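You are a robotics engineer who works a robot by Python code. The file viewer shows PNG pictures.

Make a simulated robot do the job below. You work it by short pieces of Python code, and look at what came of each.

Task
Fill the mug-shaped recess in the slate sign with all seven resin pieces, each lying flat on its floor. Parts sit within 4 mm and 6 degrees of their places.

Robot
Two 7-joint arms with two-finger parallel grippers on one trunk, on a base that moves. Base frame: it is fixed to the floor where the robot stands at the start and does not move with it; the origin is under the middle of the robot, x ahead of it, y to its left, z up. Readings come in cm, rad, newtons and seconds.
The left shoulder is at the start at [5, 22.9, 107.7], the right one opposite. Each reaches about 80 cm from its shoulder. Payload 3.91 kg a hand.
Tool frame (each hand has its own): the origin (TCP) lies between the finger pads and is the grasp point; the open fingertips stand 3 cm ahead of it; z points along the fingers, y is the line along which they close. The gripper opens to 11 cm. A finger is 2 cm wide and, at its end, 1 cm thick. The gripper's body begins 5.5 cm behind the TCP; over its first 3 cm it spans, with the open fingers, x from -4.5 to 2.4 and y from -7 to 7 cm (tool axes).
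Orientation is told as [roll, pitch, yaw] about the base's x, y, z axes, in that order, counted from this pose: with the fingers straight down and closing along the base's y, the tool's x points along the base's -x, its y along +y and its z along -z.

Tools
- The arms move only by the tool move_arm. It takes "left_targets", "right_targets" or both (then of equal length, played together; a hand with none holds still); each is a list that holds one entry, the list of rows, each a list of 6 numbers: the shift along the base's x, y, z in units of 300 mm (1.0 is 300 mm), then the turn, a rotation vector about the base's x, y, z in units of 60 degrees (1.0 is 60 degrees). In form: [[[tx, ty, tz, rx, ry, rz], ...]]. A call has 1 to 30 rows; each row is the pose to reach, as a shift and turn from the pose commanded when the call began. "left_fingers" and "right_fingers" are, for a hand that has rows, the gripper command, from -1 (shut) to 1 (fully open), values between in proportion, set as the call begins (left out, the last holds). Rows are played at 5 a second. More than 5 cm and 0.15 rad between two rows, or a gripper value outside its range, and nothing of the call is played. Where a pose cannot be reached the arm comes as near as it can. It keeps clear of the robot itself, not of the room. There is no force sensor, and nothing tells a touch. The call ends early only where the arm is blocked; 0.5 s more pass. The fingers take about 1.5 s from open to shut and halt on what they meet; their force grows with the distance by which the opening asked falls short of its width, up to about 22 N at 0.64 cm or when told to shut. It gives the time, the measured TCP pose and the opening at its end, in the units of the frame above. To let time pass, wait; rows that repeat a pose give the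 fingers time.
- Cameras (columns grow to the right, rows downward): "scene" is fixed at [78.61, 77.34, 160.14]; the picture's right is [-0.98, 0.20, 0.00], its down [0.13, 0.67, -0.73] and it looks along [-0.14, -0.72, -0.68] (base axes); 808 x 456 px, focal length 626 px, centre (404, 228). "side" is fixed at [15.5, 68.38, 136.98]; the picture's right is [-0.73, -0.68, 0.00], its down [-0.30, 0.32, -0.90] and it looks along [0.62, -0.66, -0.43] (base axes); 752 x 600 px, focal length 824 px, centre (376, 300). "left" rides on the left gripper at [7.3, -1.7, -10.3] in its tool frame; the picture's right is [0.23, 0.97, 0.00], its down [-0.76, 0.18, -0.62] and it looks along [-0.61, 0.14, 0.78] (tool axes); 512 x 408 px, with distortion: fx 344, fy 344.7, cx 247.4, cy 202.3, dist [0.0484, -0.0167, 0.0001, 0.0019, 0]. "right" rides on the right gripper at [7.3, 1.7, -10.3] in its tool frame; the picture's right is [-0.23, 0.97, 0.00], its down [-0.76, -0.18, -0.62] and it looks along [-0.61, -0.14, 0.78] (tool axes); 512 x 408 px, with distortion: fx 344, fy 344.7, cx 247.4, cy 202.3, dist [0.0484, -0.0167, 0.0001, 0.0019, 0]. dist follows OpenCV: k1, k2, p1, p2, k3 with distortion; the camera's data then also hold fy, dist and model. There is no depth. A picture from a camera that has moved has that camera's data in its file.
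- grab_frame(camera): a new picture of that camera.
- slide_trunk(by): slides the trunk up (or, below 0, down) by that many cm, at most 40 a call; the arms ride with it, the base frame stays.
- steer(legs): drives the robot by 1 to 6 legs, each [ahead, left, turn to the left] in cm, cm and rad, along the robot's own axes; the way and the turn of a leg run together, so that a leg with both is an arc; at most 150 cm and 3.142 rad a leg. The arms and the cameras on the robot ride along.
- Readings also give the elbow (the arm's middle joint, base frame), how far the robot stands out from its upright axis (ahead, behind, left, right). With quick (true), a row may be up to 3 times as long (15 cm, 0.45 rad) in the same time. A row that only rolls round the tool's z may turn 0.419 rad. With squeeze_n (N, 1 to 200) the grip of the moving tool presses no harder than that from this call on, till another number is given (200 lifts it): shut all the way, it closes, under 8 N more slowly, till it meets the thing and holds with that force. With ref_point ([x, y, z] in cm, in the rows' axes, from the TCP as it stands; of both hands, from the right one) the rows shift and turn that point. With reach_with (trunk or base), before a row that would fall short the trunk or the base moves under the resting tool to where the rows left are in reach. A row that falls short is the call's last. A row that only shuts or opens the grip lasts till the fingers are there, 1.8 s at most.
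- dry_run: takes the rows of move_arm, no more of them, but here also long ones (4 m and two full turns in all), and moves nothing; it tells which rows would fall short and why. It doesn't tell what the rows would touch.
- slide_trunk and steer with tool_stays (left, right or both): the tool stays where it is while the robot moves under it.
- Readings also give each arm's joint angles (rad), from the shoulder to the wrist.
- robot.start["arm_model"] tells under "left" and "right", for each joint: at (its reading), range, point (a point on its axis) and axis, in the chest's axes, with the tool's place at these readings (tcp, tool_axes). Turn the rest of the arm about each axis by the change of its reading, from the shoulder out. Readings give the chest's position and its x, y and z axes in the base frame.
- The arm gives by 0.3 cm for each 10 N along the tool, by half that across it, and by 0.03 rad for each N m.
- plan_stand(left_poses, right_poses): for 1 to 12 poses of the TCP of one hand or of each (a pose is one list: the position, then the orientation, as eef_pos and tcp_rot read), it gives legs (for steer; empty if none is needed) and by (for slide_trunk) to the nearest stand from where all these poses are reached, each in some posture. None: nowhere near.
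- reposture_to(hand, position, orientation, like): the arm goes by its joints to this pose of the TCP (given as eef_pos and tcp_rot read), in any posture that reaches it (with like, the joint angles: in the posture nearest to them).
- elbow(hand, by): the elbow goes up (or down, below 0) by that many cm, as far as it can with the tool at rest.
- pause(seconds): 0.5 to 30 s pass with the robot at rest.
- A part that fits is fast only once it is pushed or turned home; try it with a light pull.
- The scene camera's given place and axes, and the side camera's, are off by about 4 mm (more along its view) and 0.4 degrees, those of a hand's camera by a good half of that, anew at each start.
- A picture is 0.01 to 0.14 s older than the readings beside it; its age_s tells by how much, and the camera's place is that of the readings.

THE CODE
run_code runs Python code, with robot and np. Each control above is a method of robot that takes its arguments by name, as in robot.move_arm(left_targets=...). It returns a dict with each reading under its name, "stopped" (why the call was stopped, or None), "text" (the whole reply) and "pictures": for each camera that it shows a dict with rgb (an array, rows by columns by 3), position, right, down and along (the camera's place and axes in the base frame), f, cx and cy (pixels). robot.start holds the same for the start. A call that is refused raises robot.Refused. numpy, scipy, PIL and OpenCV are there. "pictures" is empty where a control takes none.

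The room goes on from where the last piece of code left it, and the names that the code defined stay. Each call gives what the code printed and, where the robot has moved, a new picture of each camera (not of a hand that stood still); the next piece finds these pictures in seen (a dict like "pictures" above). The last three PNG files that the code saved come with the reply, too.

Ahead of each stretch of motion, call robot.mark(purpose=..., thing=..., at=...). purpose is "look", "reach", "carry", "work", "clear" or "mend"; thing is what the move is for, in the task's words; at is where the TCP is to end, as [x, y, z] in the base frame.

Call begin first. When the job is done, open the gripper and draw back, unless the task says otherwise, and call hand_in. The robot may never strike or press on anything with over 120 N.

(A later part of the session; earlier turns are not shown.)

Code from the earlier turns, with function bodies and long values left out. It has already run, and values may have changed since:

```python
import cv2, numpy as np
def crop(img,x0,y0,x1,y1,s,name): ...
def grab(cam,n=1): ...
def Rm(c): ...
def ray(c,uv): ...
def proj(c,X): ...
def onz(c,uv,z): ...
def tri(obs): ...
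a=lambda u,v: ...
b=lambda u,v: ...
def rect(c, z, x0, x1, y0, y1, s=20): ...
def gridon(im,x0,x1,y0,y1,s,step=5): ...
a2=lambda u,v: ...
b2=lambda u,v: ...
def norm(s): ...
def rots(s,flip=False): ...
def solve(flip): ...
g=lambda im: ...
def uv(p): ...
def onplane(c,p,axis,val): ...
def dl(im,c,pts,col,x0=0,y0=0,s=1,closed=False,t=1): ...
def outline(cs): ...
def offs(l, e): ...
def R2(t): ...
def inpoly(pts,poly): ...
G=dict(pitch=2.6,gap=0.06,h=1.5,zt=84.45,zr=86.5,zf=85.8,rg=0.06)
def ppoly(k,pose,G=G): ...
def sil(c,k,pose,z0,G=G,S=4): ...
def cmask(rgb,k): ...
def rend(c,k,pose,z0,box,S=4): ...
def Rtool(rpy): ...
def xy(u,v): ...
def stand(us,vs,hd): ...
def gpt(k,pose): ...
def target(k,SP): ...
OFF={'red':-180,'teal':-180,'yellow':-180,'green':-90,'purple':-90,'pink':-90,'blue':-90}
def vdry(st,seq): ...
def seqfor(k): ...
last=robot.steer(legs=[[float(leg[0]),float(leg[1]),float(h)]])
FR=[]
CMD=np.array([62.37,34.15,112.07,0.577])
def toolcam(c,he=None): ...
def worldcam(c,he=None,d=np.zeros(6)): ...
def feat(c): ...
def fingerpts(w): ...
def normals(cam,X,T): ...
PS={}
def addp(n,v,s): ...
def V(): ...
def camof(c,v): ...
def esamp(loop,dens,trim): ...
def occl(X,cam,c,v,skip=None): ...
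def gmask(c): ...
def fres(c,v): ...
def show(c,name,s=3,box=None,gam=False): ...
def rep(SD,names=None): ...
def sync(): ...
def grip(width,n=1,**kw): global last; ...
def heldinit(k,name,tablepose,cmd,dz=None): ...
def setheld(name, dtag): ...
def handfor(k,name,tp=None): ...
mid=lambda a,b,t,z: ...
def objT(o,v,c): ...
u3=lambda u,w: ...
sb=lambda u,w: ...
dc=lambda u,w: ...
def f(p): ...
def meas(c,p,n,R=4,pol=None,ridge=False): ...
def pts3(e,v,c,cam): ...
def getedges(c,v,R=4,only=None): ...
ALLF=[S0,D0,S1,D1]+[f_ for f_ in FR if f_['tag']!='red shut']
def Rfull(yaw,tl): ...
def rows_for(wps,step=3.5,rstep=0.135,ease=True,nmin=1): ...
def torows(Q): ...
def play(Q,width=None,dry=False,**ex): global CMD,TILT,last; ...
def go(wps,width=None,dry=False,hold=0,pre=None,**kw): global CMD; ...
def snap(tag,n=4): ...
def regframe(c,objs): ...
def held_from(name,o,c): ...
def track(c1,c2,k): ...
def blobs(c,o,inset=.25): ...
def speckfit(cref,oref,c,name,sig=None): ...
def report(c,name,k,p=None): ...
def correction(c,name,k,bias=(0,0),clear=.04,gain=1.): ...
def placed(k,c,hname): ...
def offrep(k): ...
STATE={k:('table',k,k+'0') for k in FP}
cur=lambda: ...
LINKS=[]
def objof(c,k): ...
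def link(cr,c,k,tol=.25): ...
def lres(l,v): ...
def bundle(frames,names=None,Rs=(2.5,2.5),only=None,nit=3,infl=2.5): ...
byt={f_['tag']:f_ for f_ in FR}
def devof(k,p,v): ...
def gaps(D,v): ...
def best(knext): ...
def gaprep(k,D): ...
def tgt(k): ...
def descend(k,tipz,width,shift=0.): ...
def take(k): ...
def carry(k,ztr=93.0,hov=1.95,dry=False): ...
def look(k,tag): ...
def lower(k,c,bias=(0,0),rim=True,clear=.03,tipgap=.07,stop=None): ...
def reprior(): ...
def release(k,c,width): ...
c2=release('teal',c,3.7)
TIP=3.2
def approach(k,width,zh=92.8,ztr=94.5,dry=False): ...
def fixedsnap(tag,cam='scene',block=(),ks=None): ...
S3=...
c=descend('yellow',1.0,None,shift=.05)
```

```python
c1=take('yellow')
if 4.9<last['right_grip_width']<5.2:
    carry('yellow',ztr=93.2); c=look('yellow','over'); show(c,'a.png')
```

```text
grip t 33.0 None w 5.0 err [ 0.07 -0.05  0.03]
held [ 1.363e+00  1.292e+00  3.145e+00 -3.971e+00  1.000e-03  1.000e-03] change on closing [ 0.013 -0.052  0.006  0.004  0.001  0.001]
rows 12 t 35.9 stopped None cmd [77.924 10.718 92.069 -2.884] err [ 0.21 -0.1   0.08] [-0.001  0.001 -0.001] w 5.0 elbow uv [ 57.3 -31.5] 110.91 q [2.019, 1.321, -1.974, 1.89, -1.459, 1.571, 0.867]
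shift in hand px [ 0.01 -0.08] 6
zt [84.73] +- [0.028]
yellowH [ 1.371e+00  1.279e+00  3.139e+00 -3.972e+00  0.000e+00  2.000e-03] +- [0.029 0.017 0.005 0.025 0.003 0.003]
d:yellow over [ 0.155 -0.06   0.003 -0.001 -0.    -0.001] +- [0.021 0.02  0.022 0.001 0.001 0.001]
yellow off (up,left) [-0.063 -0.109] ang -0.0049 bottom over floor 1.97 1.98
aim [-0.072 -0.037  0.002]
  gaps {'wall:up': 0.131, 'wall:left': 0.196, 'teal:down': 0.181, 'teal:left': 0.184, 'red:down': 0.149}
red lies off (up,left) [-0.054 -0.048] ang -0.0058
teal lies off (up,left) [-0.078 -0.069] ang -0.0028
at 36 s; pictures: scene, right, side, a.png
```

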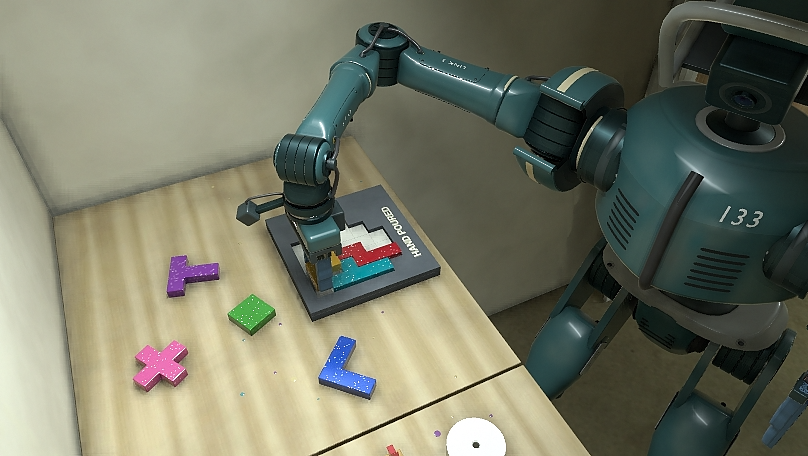

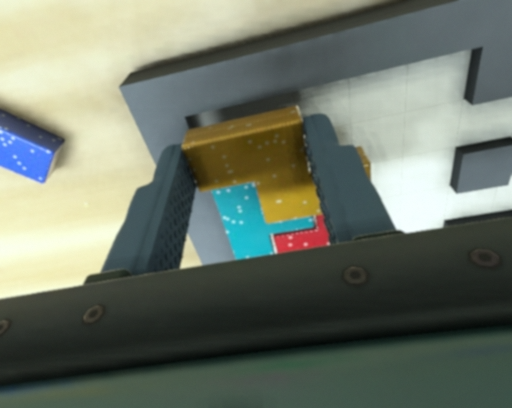

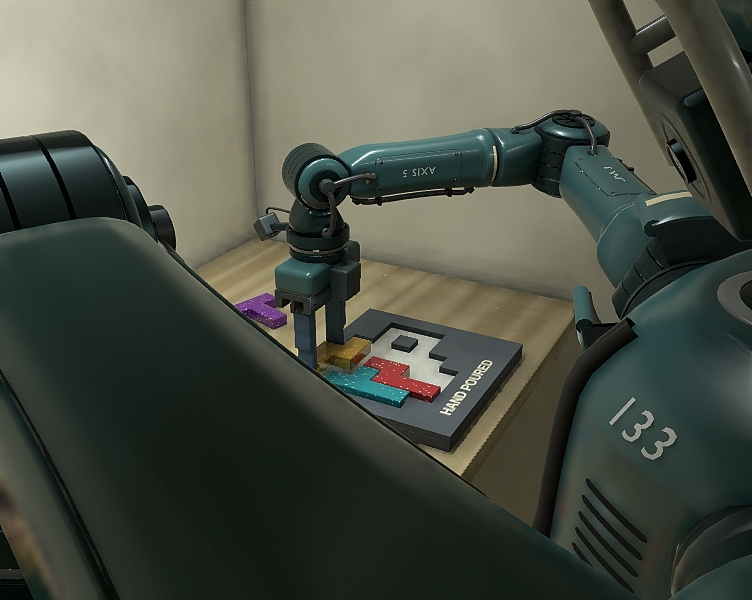

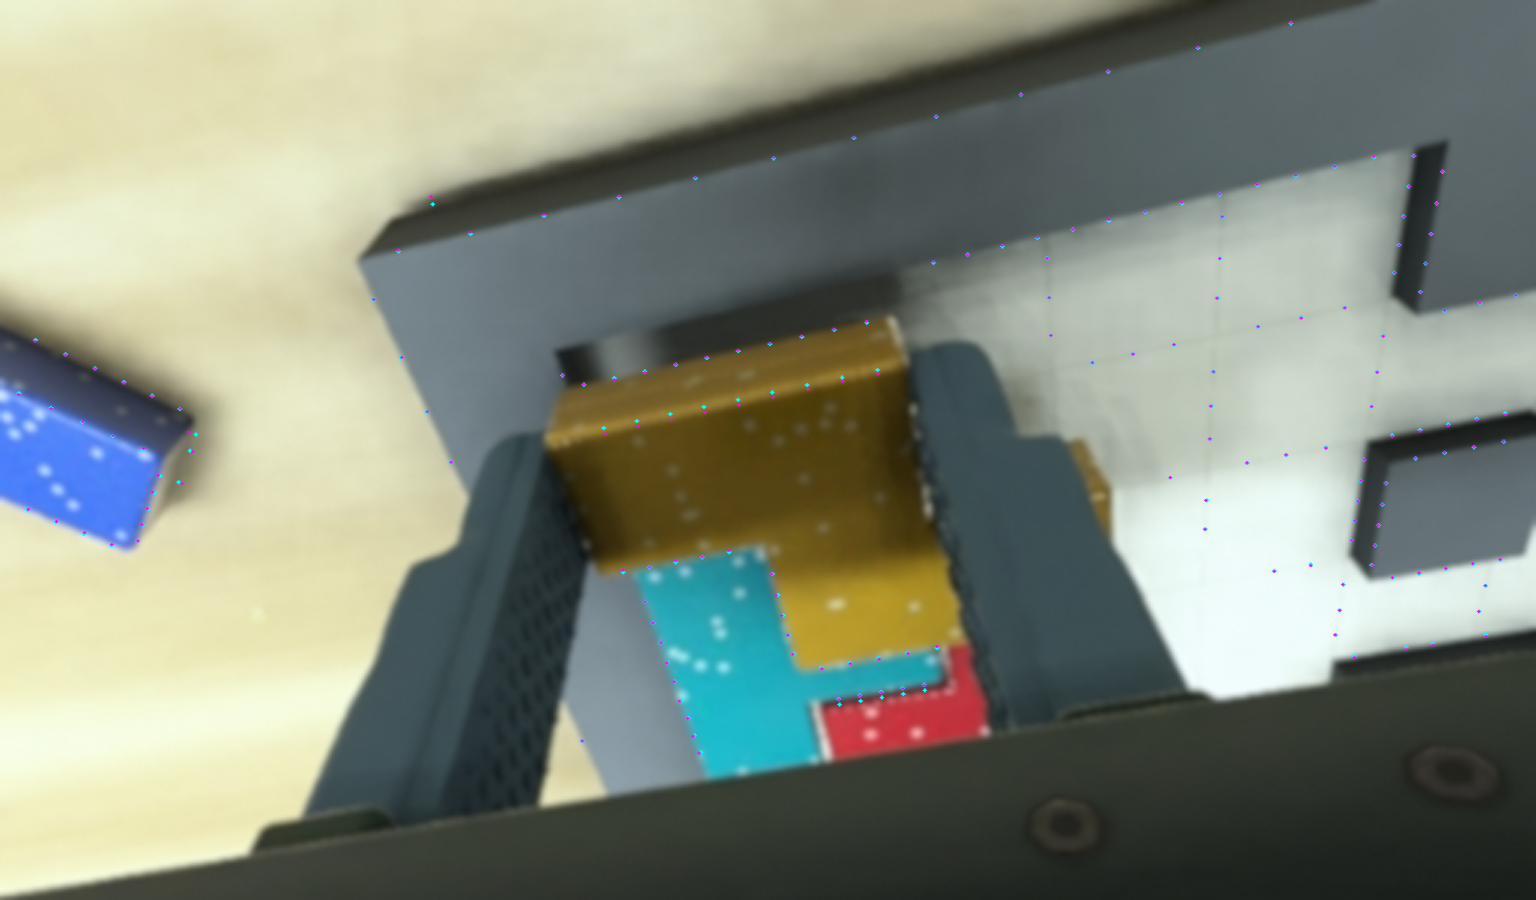

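```python
lower('yellow',c,bias=(0.0,.025),tipgap=.27); c=look('yellow','in'); print('tip over rim',round(CMD[2]+V()['d:yellow in'][2]-TIP-G['zr'],3)); show(c,'a.png')
```

```text
yellow off (up,left) [-0.063 -0.109] ang -0.0049 bottom over floor 1.97 1.98
move [-0.045  0.099 -1.88   0.007]
rows 5 t 37.4 stopped None cmd [77.878 10.817 90.189 -2.876] err [ 0.07 -0.02  0.03] [-0.001  0.001  0.003] w 5.0 elbow uv [ 57.2 -31.4] 110.64 q [1.976, 1.321, -1.984, 1.899, -1.485, 1.522, 0.864]
shift in hand px [ 0.01 -0.07] 6
zt [84.735] +- [0.027]
yellowH [ 1.369e+00  1.273e+00  3.138e+00 -3.971e+00  0.000e+00  3.000e-03] +- [0.027 0.015 0.005 0.025 0.003 0.002]
d:yellow in [ 0.113 -0.016 -0.024 -0.001  0.     0.002] +- [0.019 0.019 0.022 0.001 0.001 0.001]
yellow off (up,left) [-0.099  0.045] ang 0.0041 bottom over floor 0.06 0.07
aim [-0.072 -0.035  0.002]
  gaps {'wall:up': 0.18, 'wall:left': 0.032, 'teal:down': 0.123, 'teal:left': 0.042, 'red:down': 0.126}
red lies off (up,left) [-0.054 -0.048] ang -0.0058
teal lies off (up,left) [-0.078 -0.067] ang -0.002
tip over rim 0.038
at 37 s; pictures: scene, right, side, a.png
```

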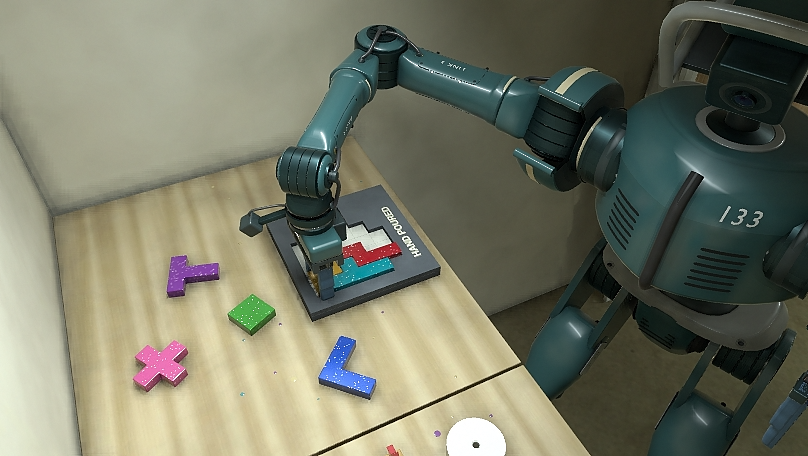

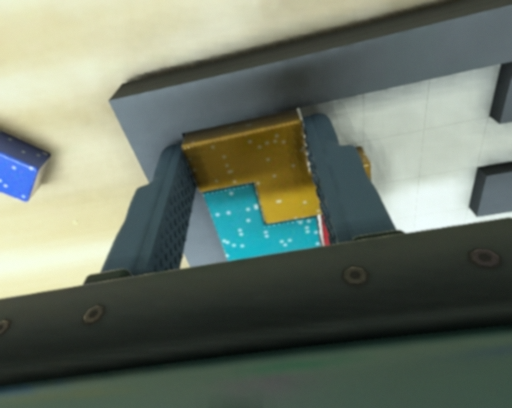

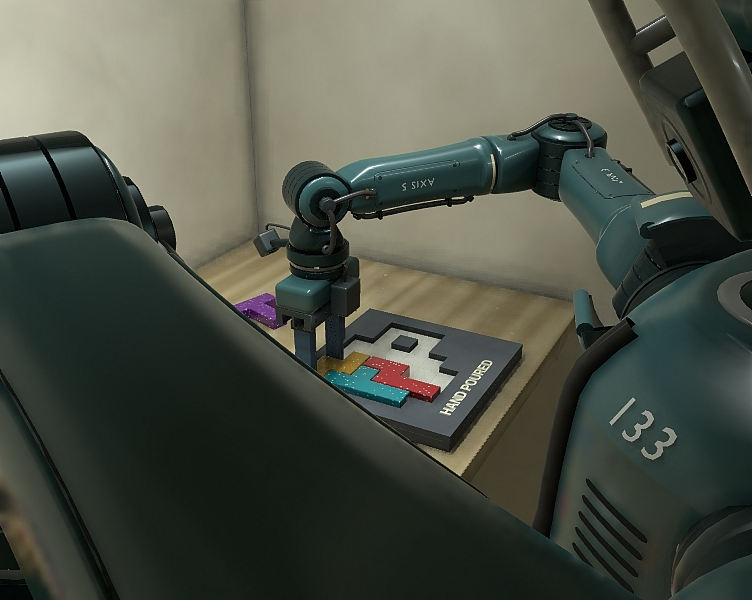

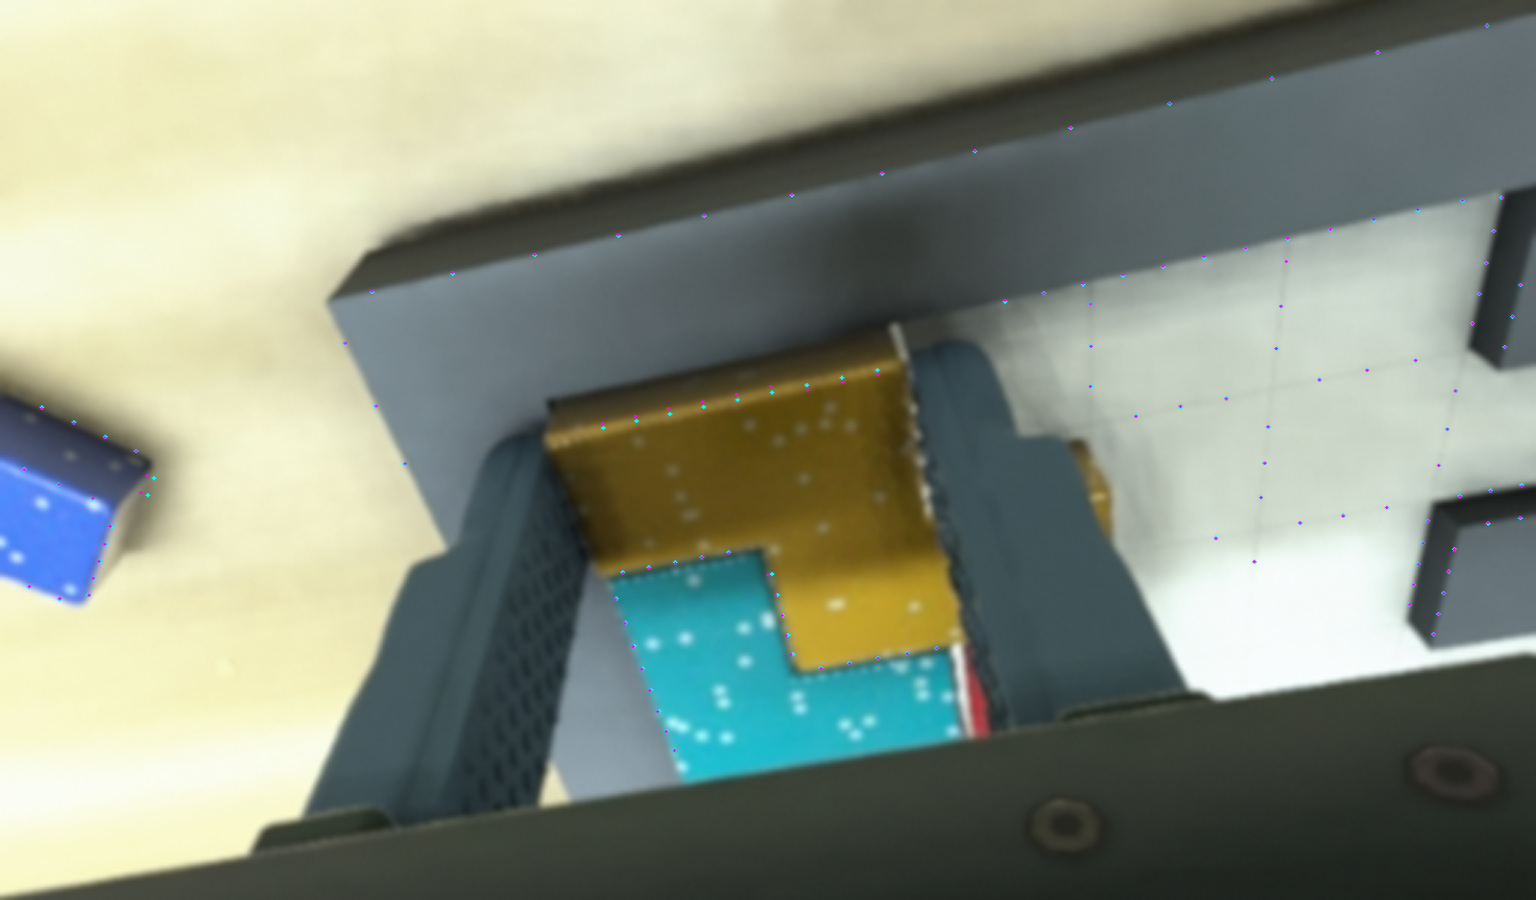

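```python
c2=release('yellow',c,7.0)
c=approach('green',None); show(c,'a.png')
```

```text
grip t 38.1 None w 7.03 err [ 0.07 -0.02  0.03]
shift px [ 0.09 -0.83]
yellow lies off (up,left) [-0.089  0.037] ang 0.0035
red lies off (up,left) [-0.054 -0.048] ang -0.0058
teal lies off (up,left) [-0.077 -0.066] ang -0.0015
yellow off (up,left) [-0.087  0.046] ang 0.0057 bottom over floor 0.06 0.07
[('yellow in', 16, np.float64(0.13)), ('yellow down', 17, np.float64(0.36))]
rows 6 t 39.8 stopped None cmd [87.625 12.869 92.8   -2.423] err [-0.02 -0.1   0.01] [-0.005  0.005  0.005] w 7.03 elbow uv [ 62.7 -26.3] 112.49 q [1.901, 1.077, -1.925, 1.415, -1.407, 1.539, 0.162]
he [ 0.1    0.048  0.065 -0.004  0.001 -0.001] +- [0.028 0.018 0.027 0.001 0.001 0.001]
zt [84.736] +- [0.027]
fx [0.083] +- [0.031]
green0 [88.678 13.733 -0.856] +- [0.033 0.033 0.009]
d:green hover [ 0.092 -0.054 -0.044 -0.002  0.004  0.003] +- [0.032 0.031 0.033 0.001 0.001 0.001]
at 40 s; pictures: scene, right, side, a.png
```

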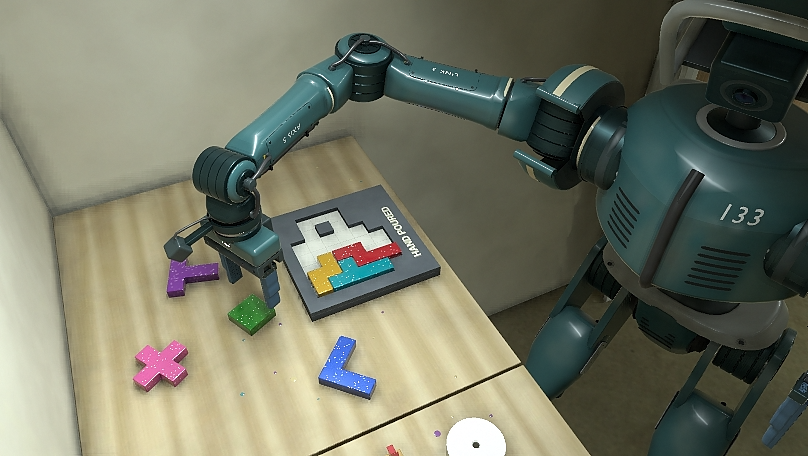

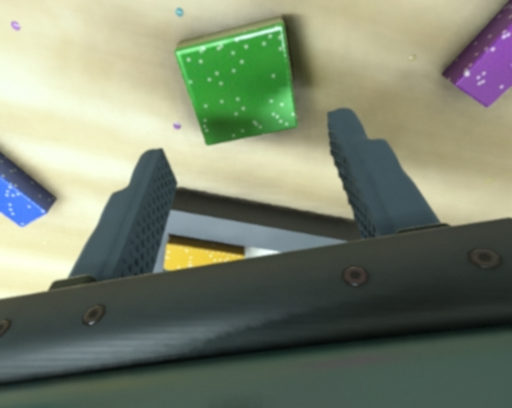

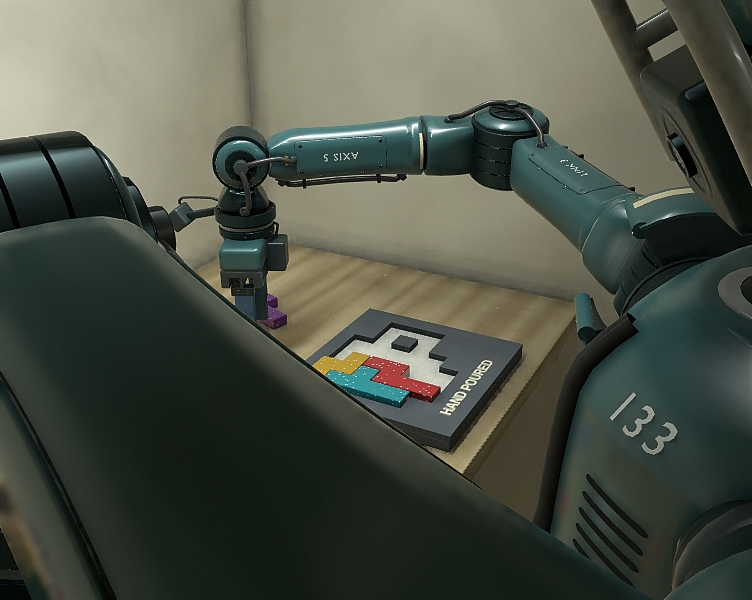

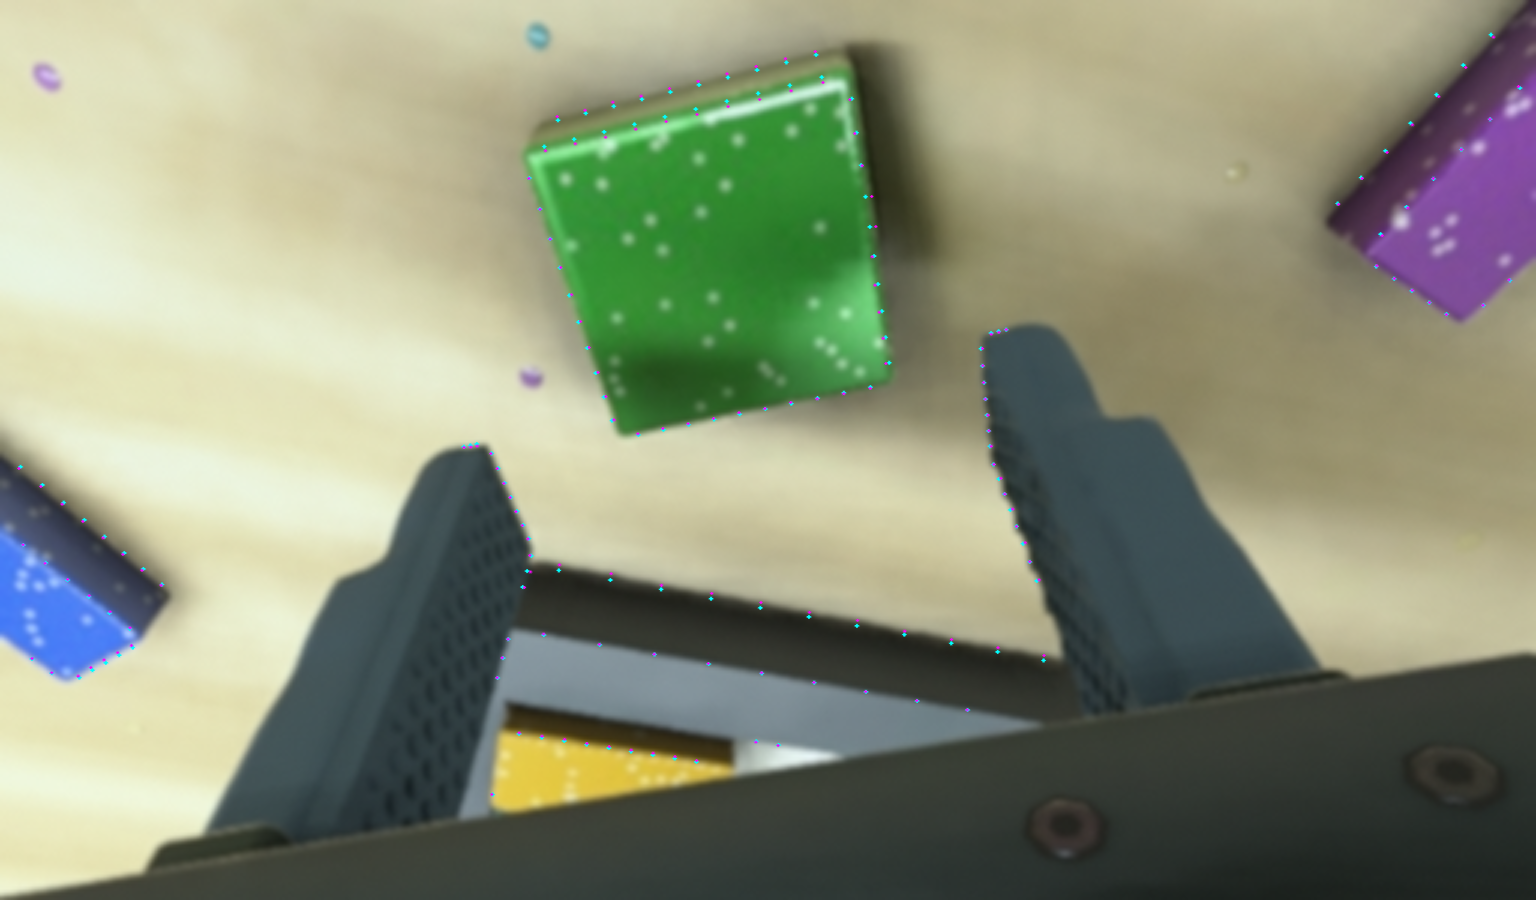

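```python
c=descend('green',1.0,None,shift=-.12)
v=V(); e=R2(-CMD[3])@(gpt('green',v['green0'])-CMD[:2]-v['d:green down'][:2])
if np.abs(e).max()<.4:
    c1=take('green')
    if 4.9<last['right_grip_width']<5.2:
        carry('green',ztr=93.4); c=look('green','over')
show(c,'a.png')
```

```text
rows 4 t 41.0 stopped None cmd [87.452 12.802 88.706 -2.427] err [ 0.09 -0.03  0.1 ] [-0.003  0.002 -0.001] w 7.03 elbow uv [ 62.8 -26.6] 111.36 q [1.826, 1.087, -1.939, 1.436, -1.435, 1.45, 0.182]
zt [84.738] +- [0.026]
green0 [88.689 13.731 -0.853] +- [0.029 0.028 0.006]
d:green down [ 0.099 -0.073  0.022 -0.003  0.002 -0.002] +- [0.025 0.025 0.023 0.001 0.001 0.001]
grasp point in hand [-0.22 -0.01] tips over table 0.99 ang 0.0053
grip t 42.3 None w 5.03 err [ 0.08 -0.    0.1 ]
held [-1.528 -0.025  1.572 -3.98  -0.     0.005] change on closing [ 0.001 -0.008 -0.005  0.005  0.001  0.002]
rows 11 t 45.0 stopped None cmd [68.375  1.303 92.075 -1.313] err [ 0.07 -0.01  0.08] [-0.001 -0.003  0.001] w 5.03 elbow uv [ 44.7 -36.4] 105.11 q [1.998, 1.799, -1.806, 2.285, -1.525, 1.773, -0.75]
shift in hand px [0.01 0.09] 40
zt [84.739] +- [0.023]
greenH [-1.525e+00 -2.600e-02  1.570e+00 -3.983e+00 -1.000e-03  4.000e-03] +- [0.023 0.014 0.005 0.022 0.002 0.002]
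d:green over [ 0.035 -0.043 -0.003 -0.003 -0.001 -0.001] +- [0.026 0.024 0.025 0.001 0.001 0.001]
green off (up,left) [-0.067 -0.022] ang -0.0031 bottom over floor 1.94 1.95
aim [ 0.015  0.014 -0.   ]
  gaps {'red:up': 0.155, 'red:left': 0.149, 'wall:down': 0.011, 'wall:right': 0.065}
yellow lies off (up,left) [-0.068  0.04 ] ang 0.0097
red lies off (up,left) [-0.057 -0.045] ang -0.0063
teal lies off (up,left) [-0.077 -0.07 ] ang -0.0017
at 45 s; pictures: scene, right, side, a.png
```

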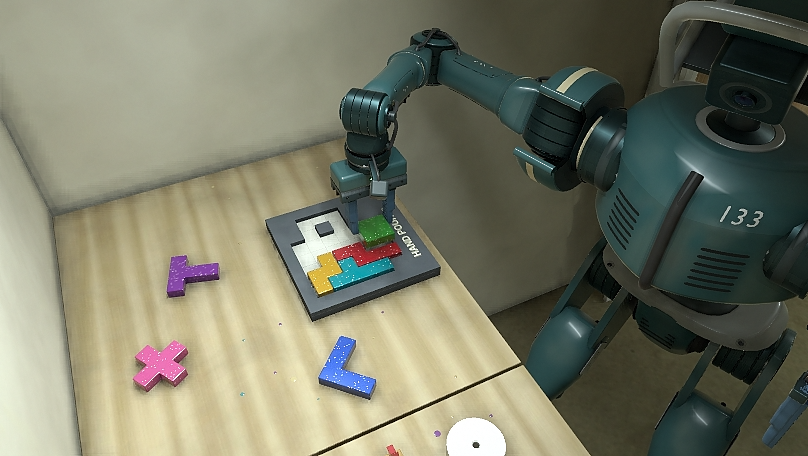

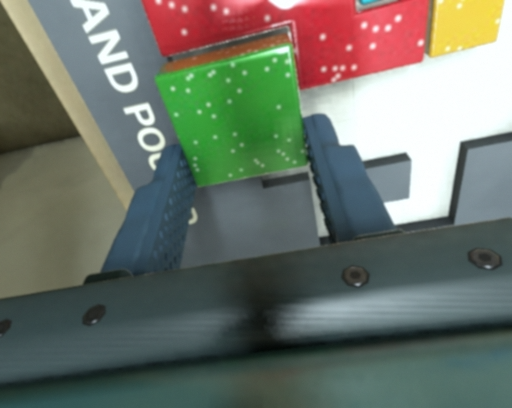

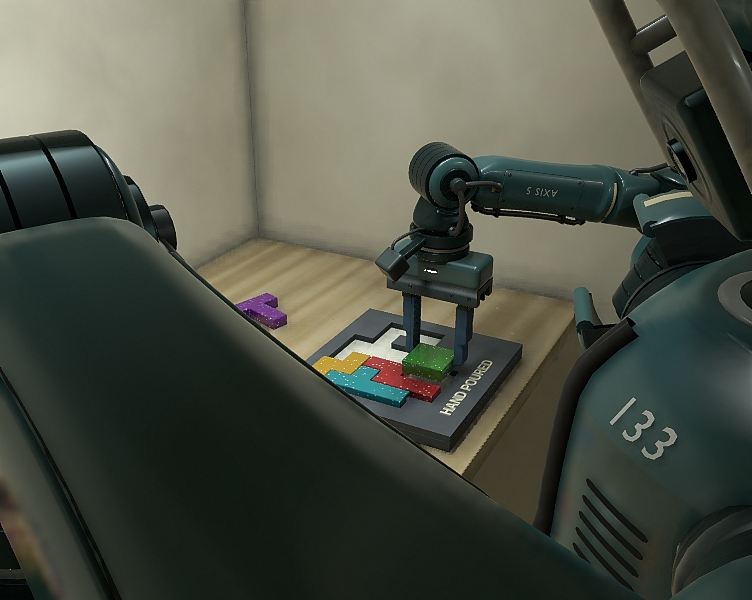

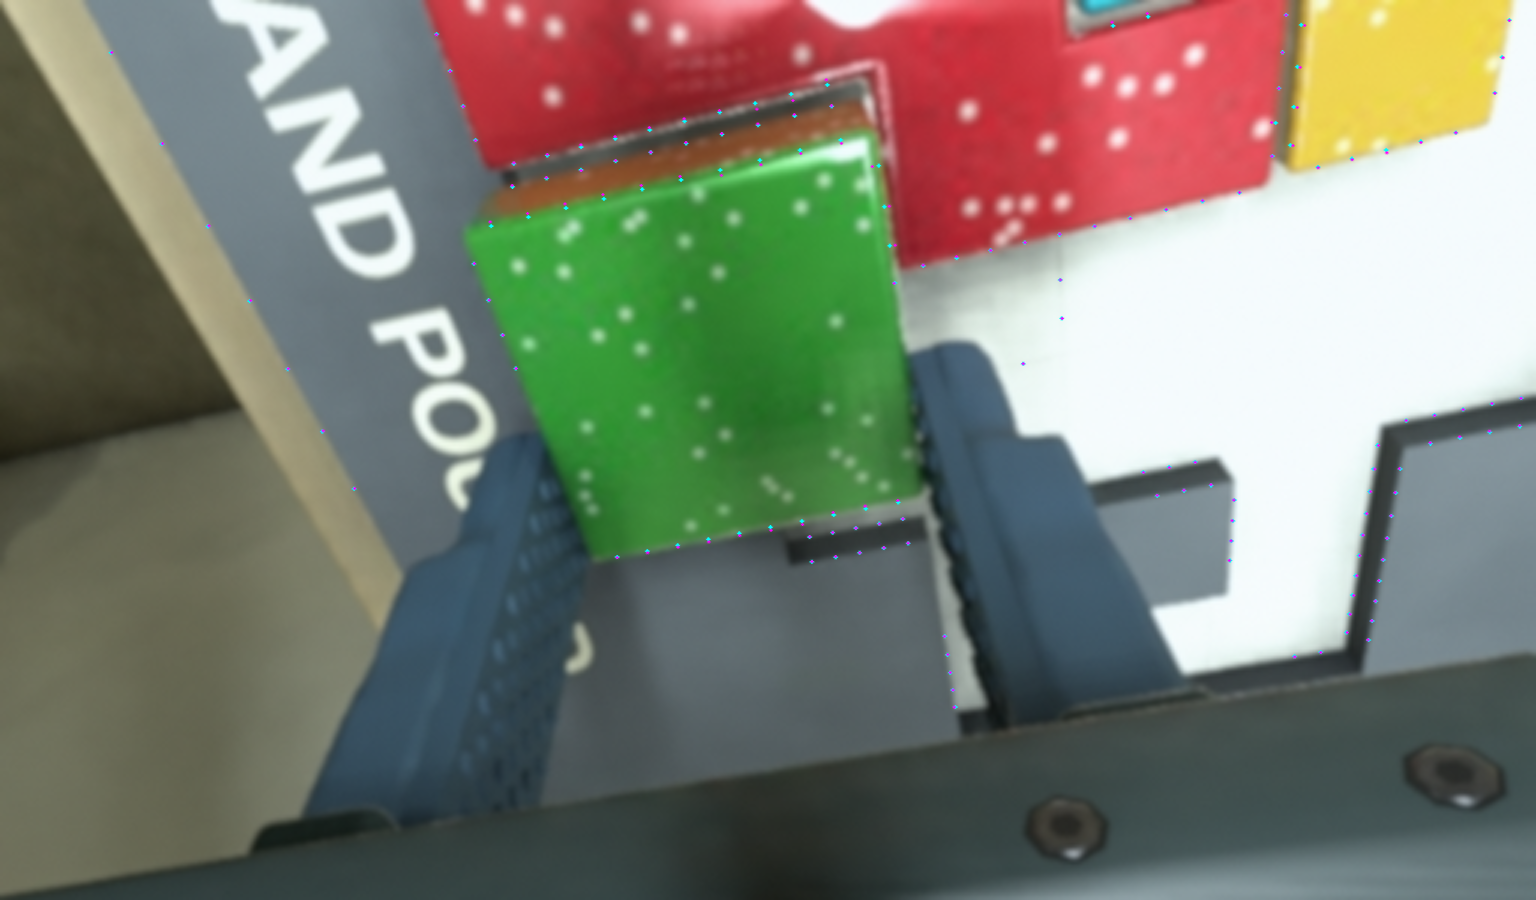

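```python
DM=np.array([.125,-.015])
def lower(k,c,bias=(0,0),clear=.03,tipgap=.07,stop=None,relax=.7):
    v=V(); t,a,z=report(c,k+'H',k); tp=tgt(k); tp[:2]+=R2(tp[2])@np.array(bias)
    da=tp[2]-a; dd=v['d:'+c['tag']]; tcp=c['cmd'][:2]+dd[:2]; tn=tcp+R2(da)@(t[:2]-tcp)
    dz=max(-z.min()+clear,v['zt']+v['hs']+tipgap-(c['cmd'][2]+dd[2]-TIP))
    if stop is not None: dz=-z.min()+stop
    T=np.r_[c['cmd'][:2]+(tp[:2]-tn)-relax*(DM-dd[:2]),c['cmd'][2]+dz,c['cmd'][3]+da+relax*dd[5]]; print('move',(T-CMD).round(3))
    z0=CMD[2]; n=max(1,int(np.ceil((z0-T[2]-.12)/.5)))
    Q=[[*T[:2],z0-min(.12,z0-T[2]),T[3],0,0]]+[[*T[:2],zz,T[3],0,0] for zz in np.linspace(z0-.12,T[2],n+1)[1:] if z0-T[2]>.12]
    return play(Q)
lower('green',c,stop=.98,relax=.6); c=look('green','mid')
```

```text
green off (up,left) [-0.067 -0.022] ang -0.0031 bottom over floor 1.94 1.95
move [ 0.021  0.04  -0.96   0.002]
rows 3 t 45.9 stopped None cmd [68.396  1.343 91.116 -1.31 ] err [ 0.   -0.15  0.14] [-0.003 -0.004 -0.004] w 5.03 elbow uv [ 44.5 -36.4] 104.66 q [1.979, 1.801, -1.824, 2.286, -1.548, 1.744, -0.75]
shift in hand px [-0.    0.08] 40
zt [84.74] +- [0.022]
greenH [-1.523e+00 -2.300e-02  1.568e+00 -3.982e+00 -1.000e-03  4.000e-03] +- [0.022 0.013 0.005 0.021 0.002 0.002]
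d:green mid [ 0.054 -0.038  0.004 -0.003 -0.002 -0.003] +- [0.024 0.024 0.023 0.001 0.001 0.001]
green off (up,left) [-0.007  0.009] ang -0.0046 bottom over floor 0.99 1.0
aim [0.012 0.013 0.   ]
  gaps {'red:up': 0.087, 'red:left': 0.118, 'wall:down': 0.066, 'wall:right': 0.094}
yellow lies off (up,left) [-0.064  0.024] ang 0.0116
red lies off (up,left) [-0.062 -0.045] ang -0.0061
teal lies off (up,left) [-0.077 -0.07 ] ang -0.0017
at 46 s; pictures: scene, right, side
```

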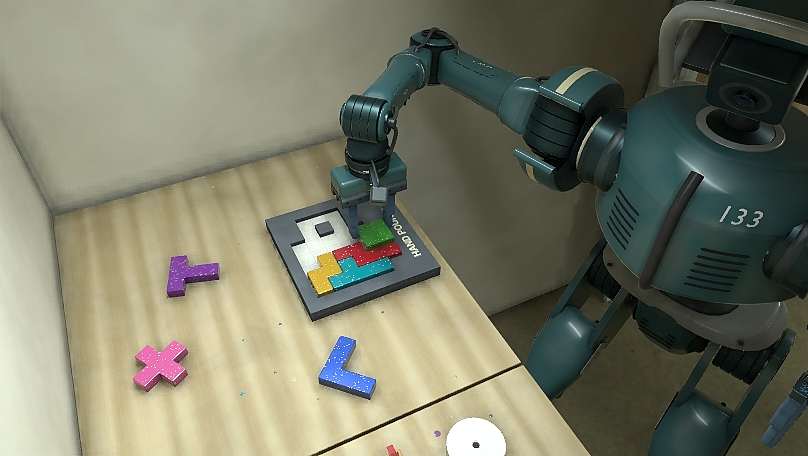

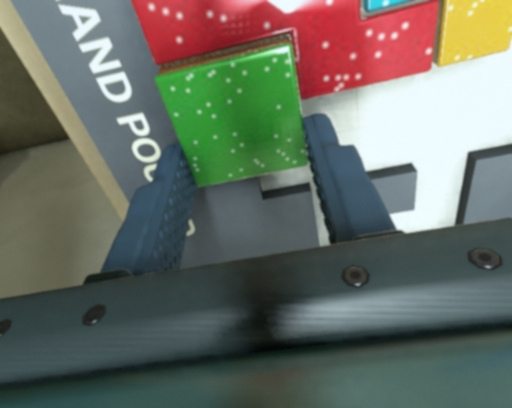

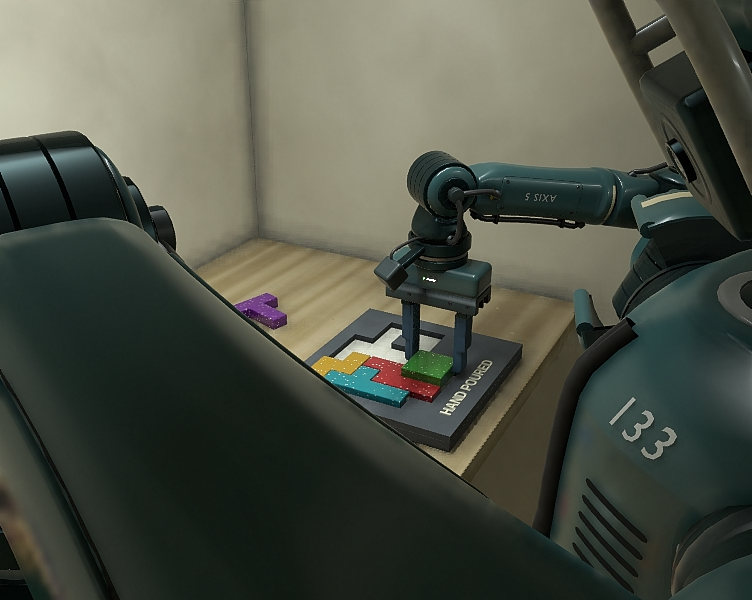

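```python
lower('green',c,relax=0,bias=(-.01,0)); c=look('green','in'); print('tip over rim',round(CMD[2]+V()['d:green in'][2]-TIP-G['zr'],3))
```

```text
green off (up,left) [-0.007  0.009] ang -0.0046 bottom over floor 0.99 1.0
move [ 0.015  0.008 -0.914  0.005]
rows 3 t 46.8 stopped None cmd [68.411  1.351 90.202 -1.306] err [-0.01 -0.16  0.09] [-0.005 -0.001 -0.001] w 5.03 elbow uv [ 45.  -36.7] 105.45 q [1.96, 1.805, -1.843, 2.29, -1.571, 1.714, -0.763]
shift in hand px [-0.01  0.09] 40
zt [84.74] +- [0.022]
greenH [-1.520e+00 -1.800e-02  1.565e+00 -3.982e+00 -1.000e-03  4.000e-03] +- [0.02  0.012 0.004 0.021 0.002 0.001]
d:green in [ 0.053 -0.057 -0.011 -0.004 -0.001  0.   ] +- [0.022 0.023 0.022 0.001 0.001 0.001]
green off (up,left) [-0.013 -0.005] ang 0.0001 bottom over floor 0.06 0.07
aim [0.012 0.012 0.   ]
  gaps {'red:up': 0.089, 'red:left': 0.116, 'wall:down': 0.069, 'wall:right': 0.076}
yellow lies off (up,left) [-0.064  0.014] ang 0.0113
red lies off (up,left) [-0.061 -0.045] ang -0.006
teal lies off (up,left) [-0.079 -0.072] ang -0.0018
tip over rim 0.056
at 47 s; pictures: scene, right, side
```

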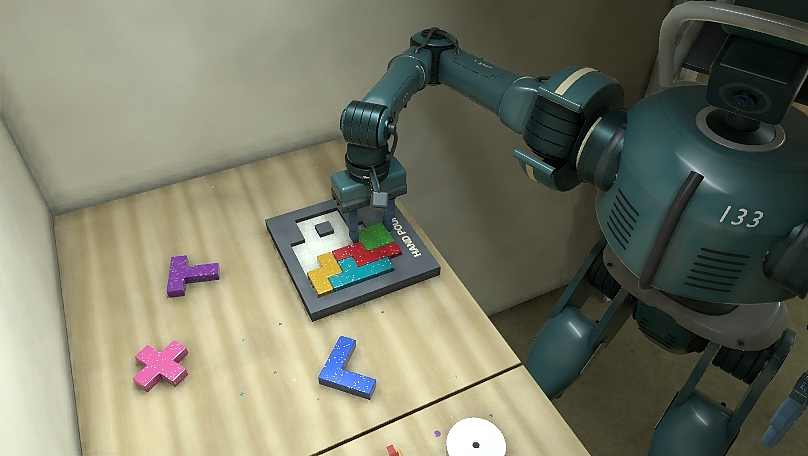

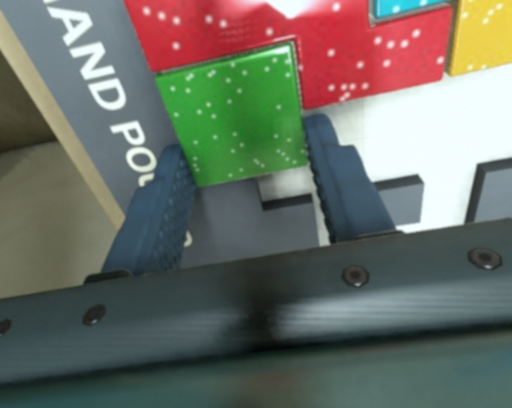

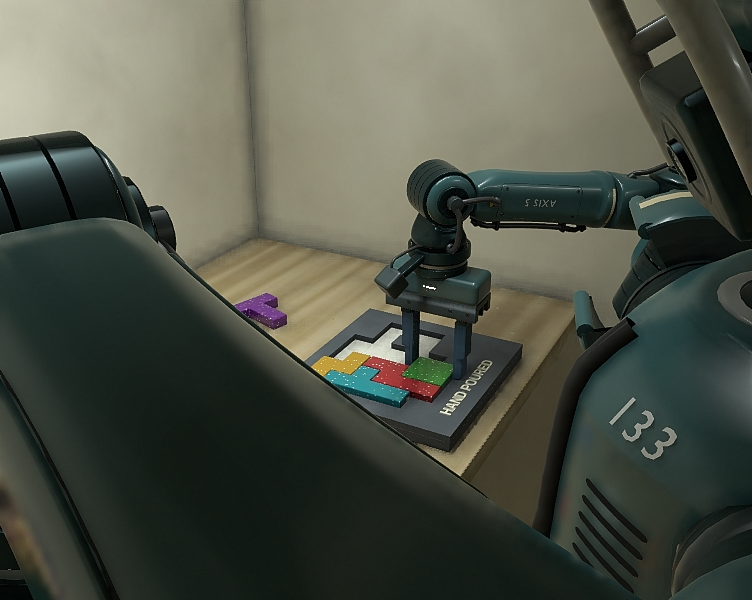

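```python
c2=release('green',c,6.4)
p0=CMD.copy(); robot.mark(purpose='clear',thing='green resin piece',at=[*(p0[:2]+[5,0]).round(1),95.0])
go([[*p0[:2],p0[2]+2.2,p0[3]],[p0[0]+5,p0[1]-.5,95,p0[3]-.2]],step=2.6)
before=last; CB=CMD.copy()
robot.mark(purpose='reach',thing='purple resin piece',at=[*(CMD[:2]+R2(.576)@[7.5,0]).round(1),95.0])
last=robot.steer(legs=[[7.5,0.,0.]]); print(last['text'])
```

```text
grip t 47.4 None w 6.41 err [-0.02 -0.19  0.09]
shift px [ 0.45 -0.84]
green lies off (up,left) [ 0.002 -0.002] ang 0.0009
yellow lies off (up,left) [-0.063  0.013] ang 0.0113
red lies off (up,left) [-0.057 -0.044] ang -0.0056
teal lies off (up,left) [-0.076 -0.073] ang -0.002
green off (up,left) [-0.006 -0.008] ang 0.0016 bottom over floor 0.06 0.07
[('green in', 30, np.float64(0.19)), ('green down', 33, np.float64(0.26))]
rows 5 t 48.8 stopped None cmd [73.411  0.851 95.    -1.506] err [ 0.04 -0.13  0.2 ] [ 0.004  0.003 -0.   ] w 6.41 elbow uv [ 47.8 -36. ] 106.61 q [1.981, 1.684, -1.726, 2.072, -1.484, 1.813, -0.654]
time_s: 50.1
left_eef_pos: [41.95, 64.63, 109.46]
left_tcp_rot: [0.001, 0.001, 0.577]
left_grip_width: 11.01
left_joint angles: [-0.176, 2.239, 0.654, 2.072, -0.803, 1.569, -2.356]
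left_elbow: [12.45, 69.38, 127.18]
right_eef_pos: [79.6, 4.78, 95.15]
right_tcp_rot: [-0.003, 0.002, -1.504]
right_grip_width: 6.41
right_joint angles: [1.981, 1.684, -1.726, 2.072, -1.485, 1.813, -0.66]
right_elbow: [61.83, -18.16, 106.58]
trunk travel left (down, up): [-29.6, 20.7]
robot x, y, heading: [29.45, 25.19, 0.579]
stands out: [38.9, 29.5, 53.9, 59.8]
chest position: [29.2, 24.83, 107.52]
chest axes: [[0.8377, 0.5461, -0.0005], [-0.5461, 0.8377, 0.0], [0.0004, 0.0003, 1.0]]
at 50 s; pictures: scene, right, left, side
```

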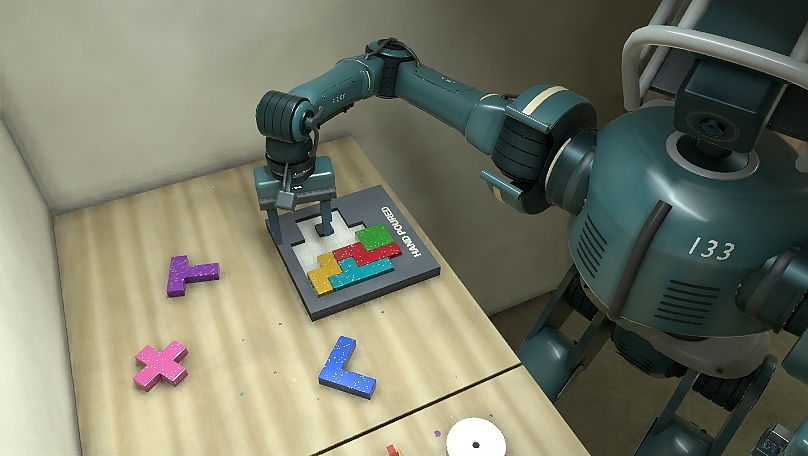

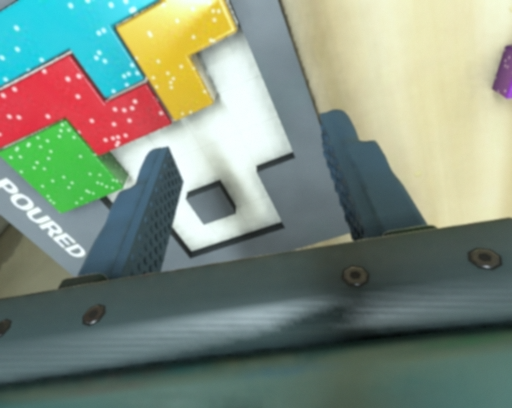

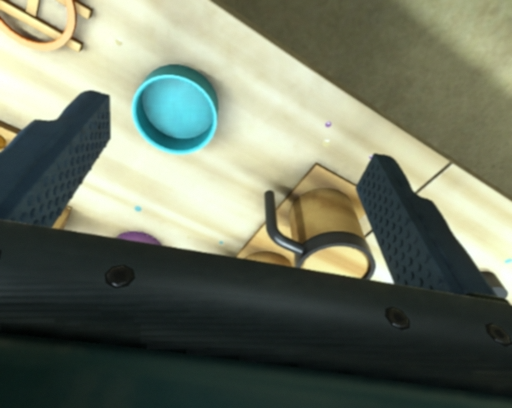

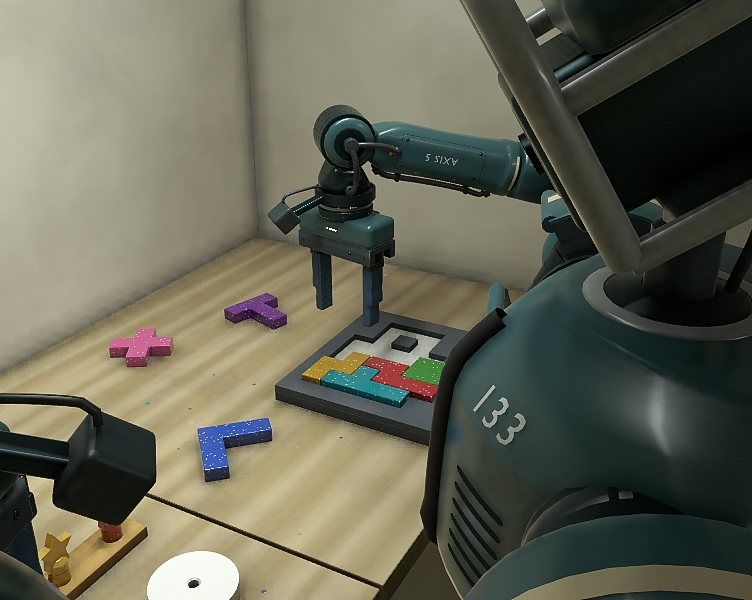

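```python
CMD=CB+[6.17,4.05,0,0.0005]; OFA=reprior().copy(); NA=len(FR)
def reprior():
    hs=[f_ for f_ in FR[NA:] if 'd1' in f_ and not f_['tag'].endswith('shut')]
    fr=[f_ for f_ in hs if not f_.get('contact') and not f_['tag'].endswith('rel')]
    off=(np.sum([(f_['d1']+f_['d2'])[:3]/2 for f_ in fr],0)+OFA)/(len(fr)+1)
    for f_ in hs:
        m=(f_['d1']+f_['d2'])/2; PS['d:'+f_['tag']][1][:3]=off+(1 if f_.get('contact') else .5)*(m[:3]-off)
        PS['d:'+f_['tag']][2][:3]=.12 if f_.get('contact') else .06
    return off
c=snap('standB'); byt['standB']=c; regframe(c,cur()); bundle([c],names=['d:standB'],only=['sign'],Rs=(6,3)); ALLF.append(c)
for k in('teal','yellow','green'): link(byt[k+' down'],c,k,.15)
link(byt['red down'],c,'red',.15)
for tg in('green over','green in','teal over','teal in3'): link(byt['red down'],byt[tg],'red',.15)
SD=bundle(ALLF,Rs=(2.5,)); rep(SD,['d:standB','gap','rg','sign']); [offrep(k) for k in('red','teal','yellow','green')]; show(c,'b.png')
d,D=best('purple'); print({k:x.round(3) for k,x in D.items()}); gaprep('purple',D)
k='purple'; v=sync(); OFS=reprior(); a_=gpt(k,v[k+'0'])-OFS[:2]; y1=v[k+'0'][2]+np.radians(OFF[k])
robot.mark(purpose='reach',thing='purple resin piece',at=[*a_.round(1),88.7])
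def hoverlook(k):
    c=snap(k+' hover'); byt[c['tag']]=c; regframe(c,cur()); ALLF.append(c); SD=bundle([c],names=[k+'0'],only=[k+'0'],Rs=(7,4))
    SD=bundle(ALLF,Rs=(3,2.5)); rep(SD,['he','zt','fx',k+'0','d:'+c['tag']]); return c
H=np.r_[a_,92.8,y1]
if go([mid(CMD,H,.75,94.6),H],width=9.5): c=hoverlook(k); show(c,'a.png')
```

```text
d:standB [ 0.066 -0.109 -0.003  0.002  0.003  0.   ] +- [0.017 0.018 0.019 0.001 0.001 0.001]
gap [0.072] +- [0.006]
rg [0.016] +- [0.003]
sign [73.425  2.829  0.259] +- [0.015 0.014 0.001]
red lies off (up,left) [-0.064 -0.044] ang -0.0061
teal lies off (up,left) [-0.076 -0.071] ang -0.002
yellow lies off (up,left) [-0.068  0.011] ang 0.0112
green lies off (up,left) [-0.012 -0.014] ang 0.0013
{'green': array([-0.012, -0.014,  0.001]), 'yellow': array([-0.068,  0.011,  0.011]), 'red': array([-0.064, -0.044, -0.006]), 'teal': array([-0.076, -0.071, -0.002]), 'purple': array([-0.041,  0.013,  0.007]), 'blue': array([-0.001,  0.017,  0.001]), 'pink': array([0.004, 0.013, 0.001])}
  gaps {'yellow:down': 0.119, 'wall:up': 0.091, 'yellow:left': 0.13, 'wall:right': 0.093, 'red:left': 0.075}
rows 7 t 52.1 stopped None cmd [97.481  3.623 92.8   -1.592] err [ 0.11 -0.12  0.17] [ 0.     0.004 -0.003] w 9.53 elbow uv [ 65.9 -27.9] 109.82 q [1.805, 1.271, -1.749, 1.227, -1.518, 1.639, -1.018]
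he [ 0.127  0.042  0.086 -0.003  0.    -0.001] +- [0.019 0.014 0.022 0.001 0.001 0.001]
zt [84.746] +- [0.022]
fx [0.103] +- [0.026]
purple0 [ 9.8594e+01  3.4970e+00 -2.8000e-02] +- [0.029 0.037 0.005]
d:purple hover [ 0.091 -0.139  0.038  0.001  0.003 -0.002] +- [0.031 0.038 0.035 0.001 0.001 0.001]
at 52 s; pictures: scene, right, side, b.png, a.png
```

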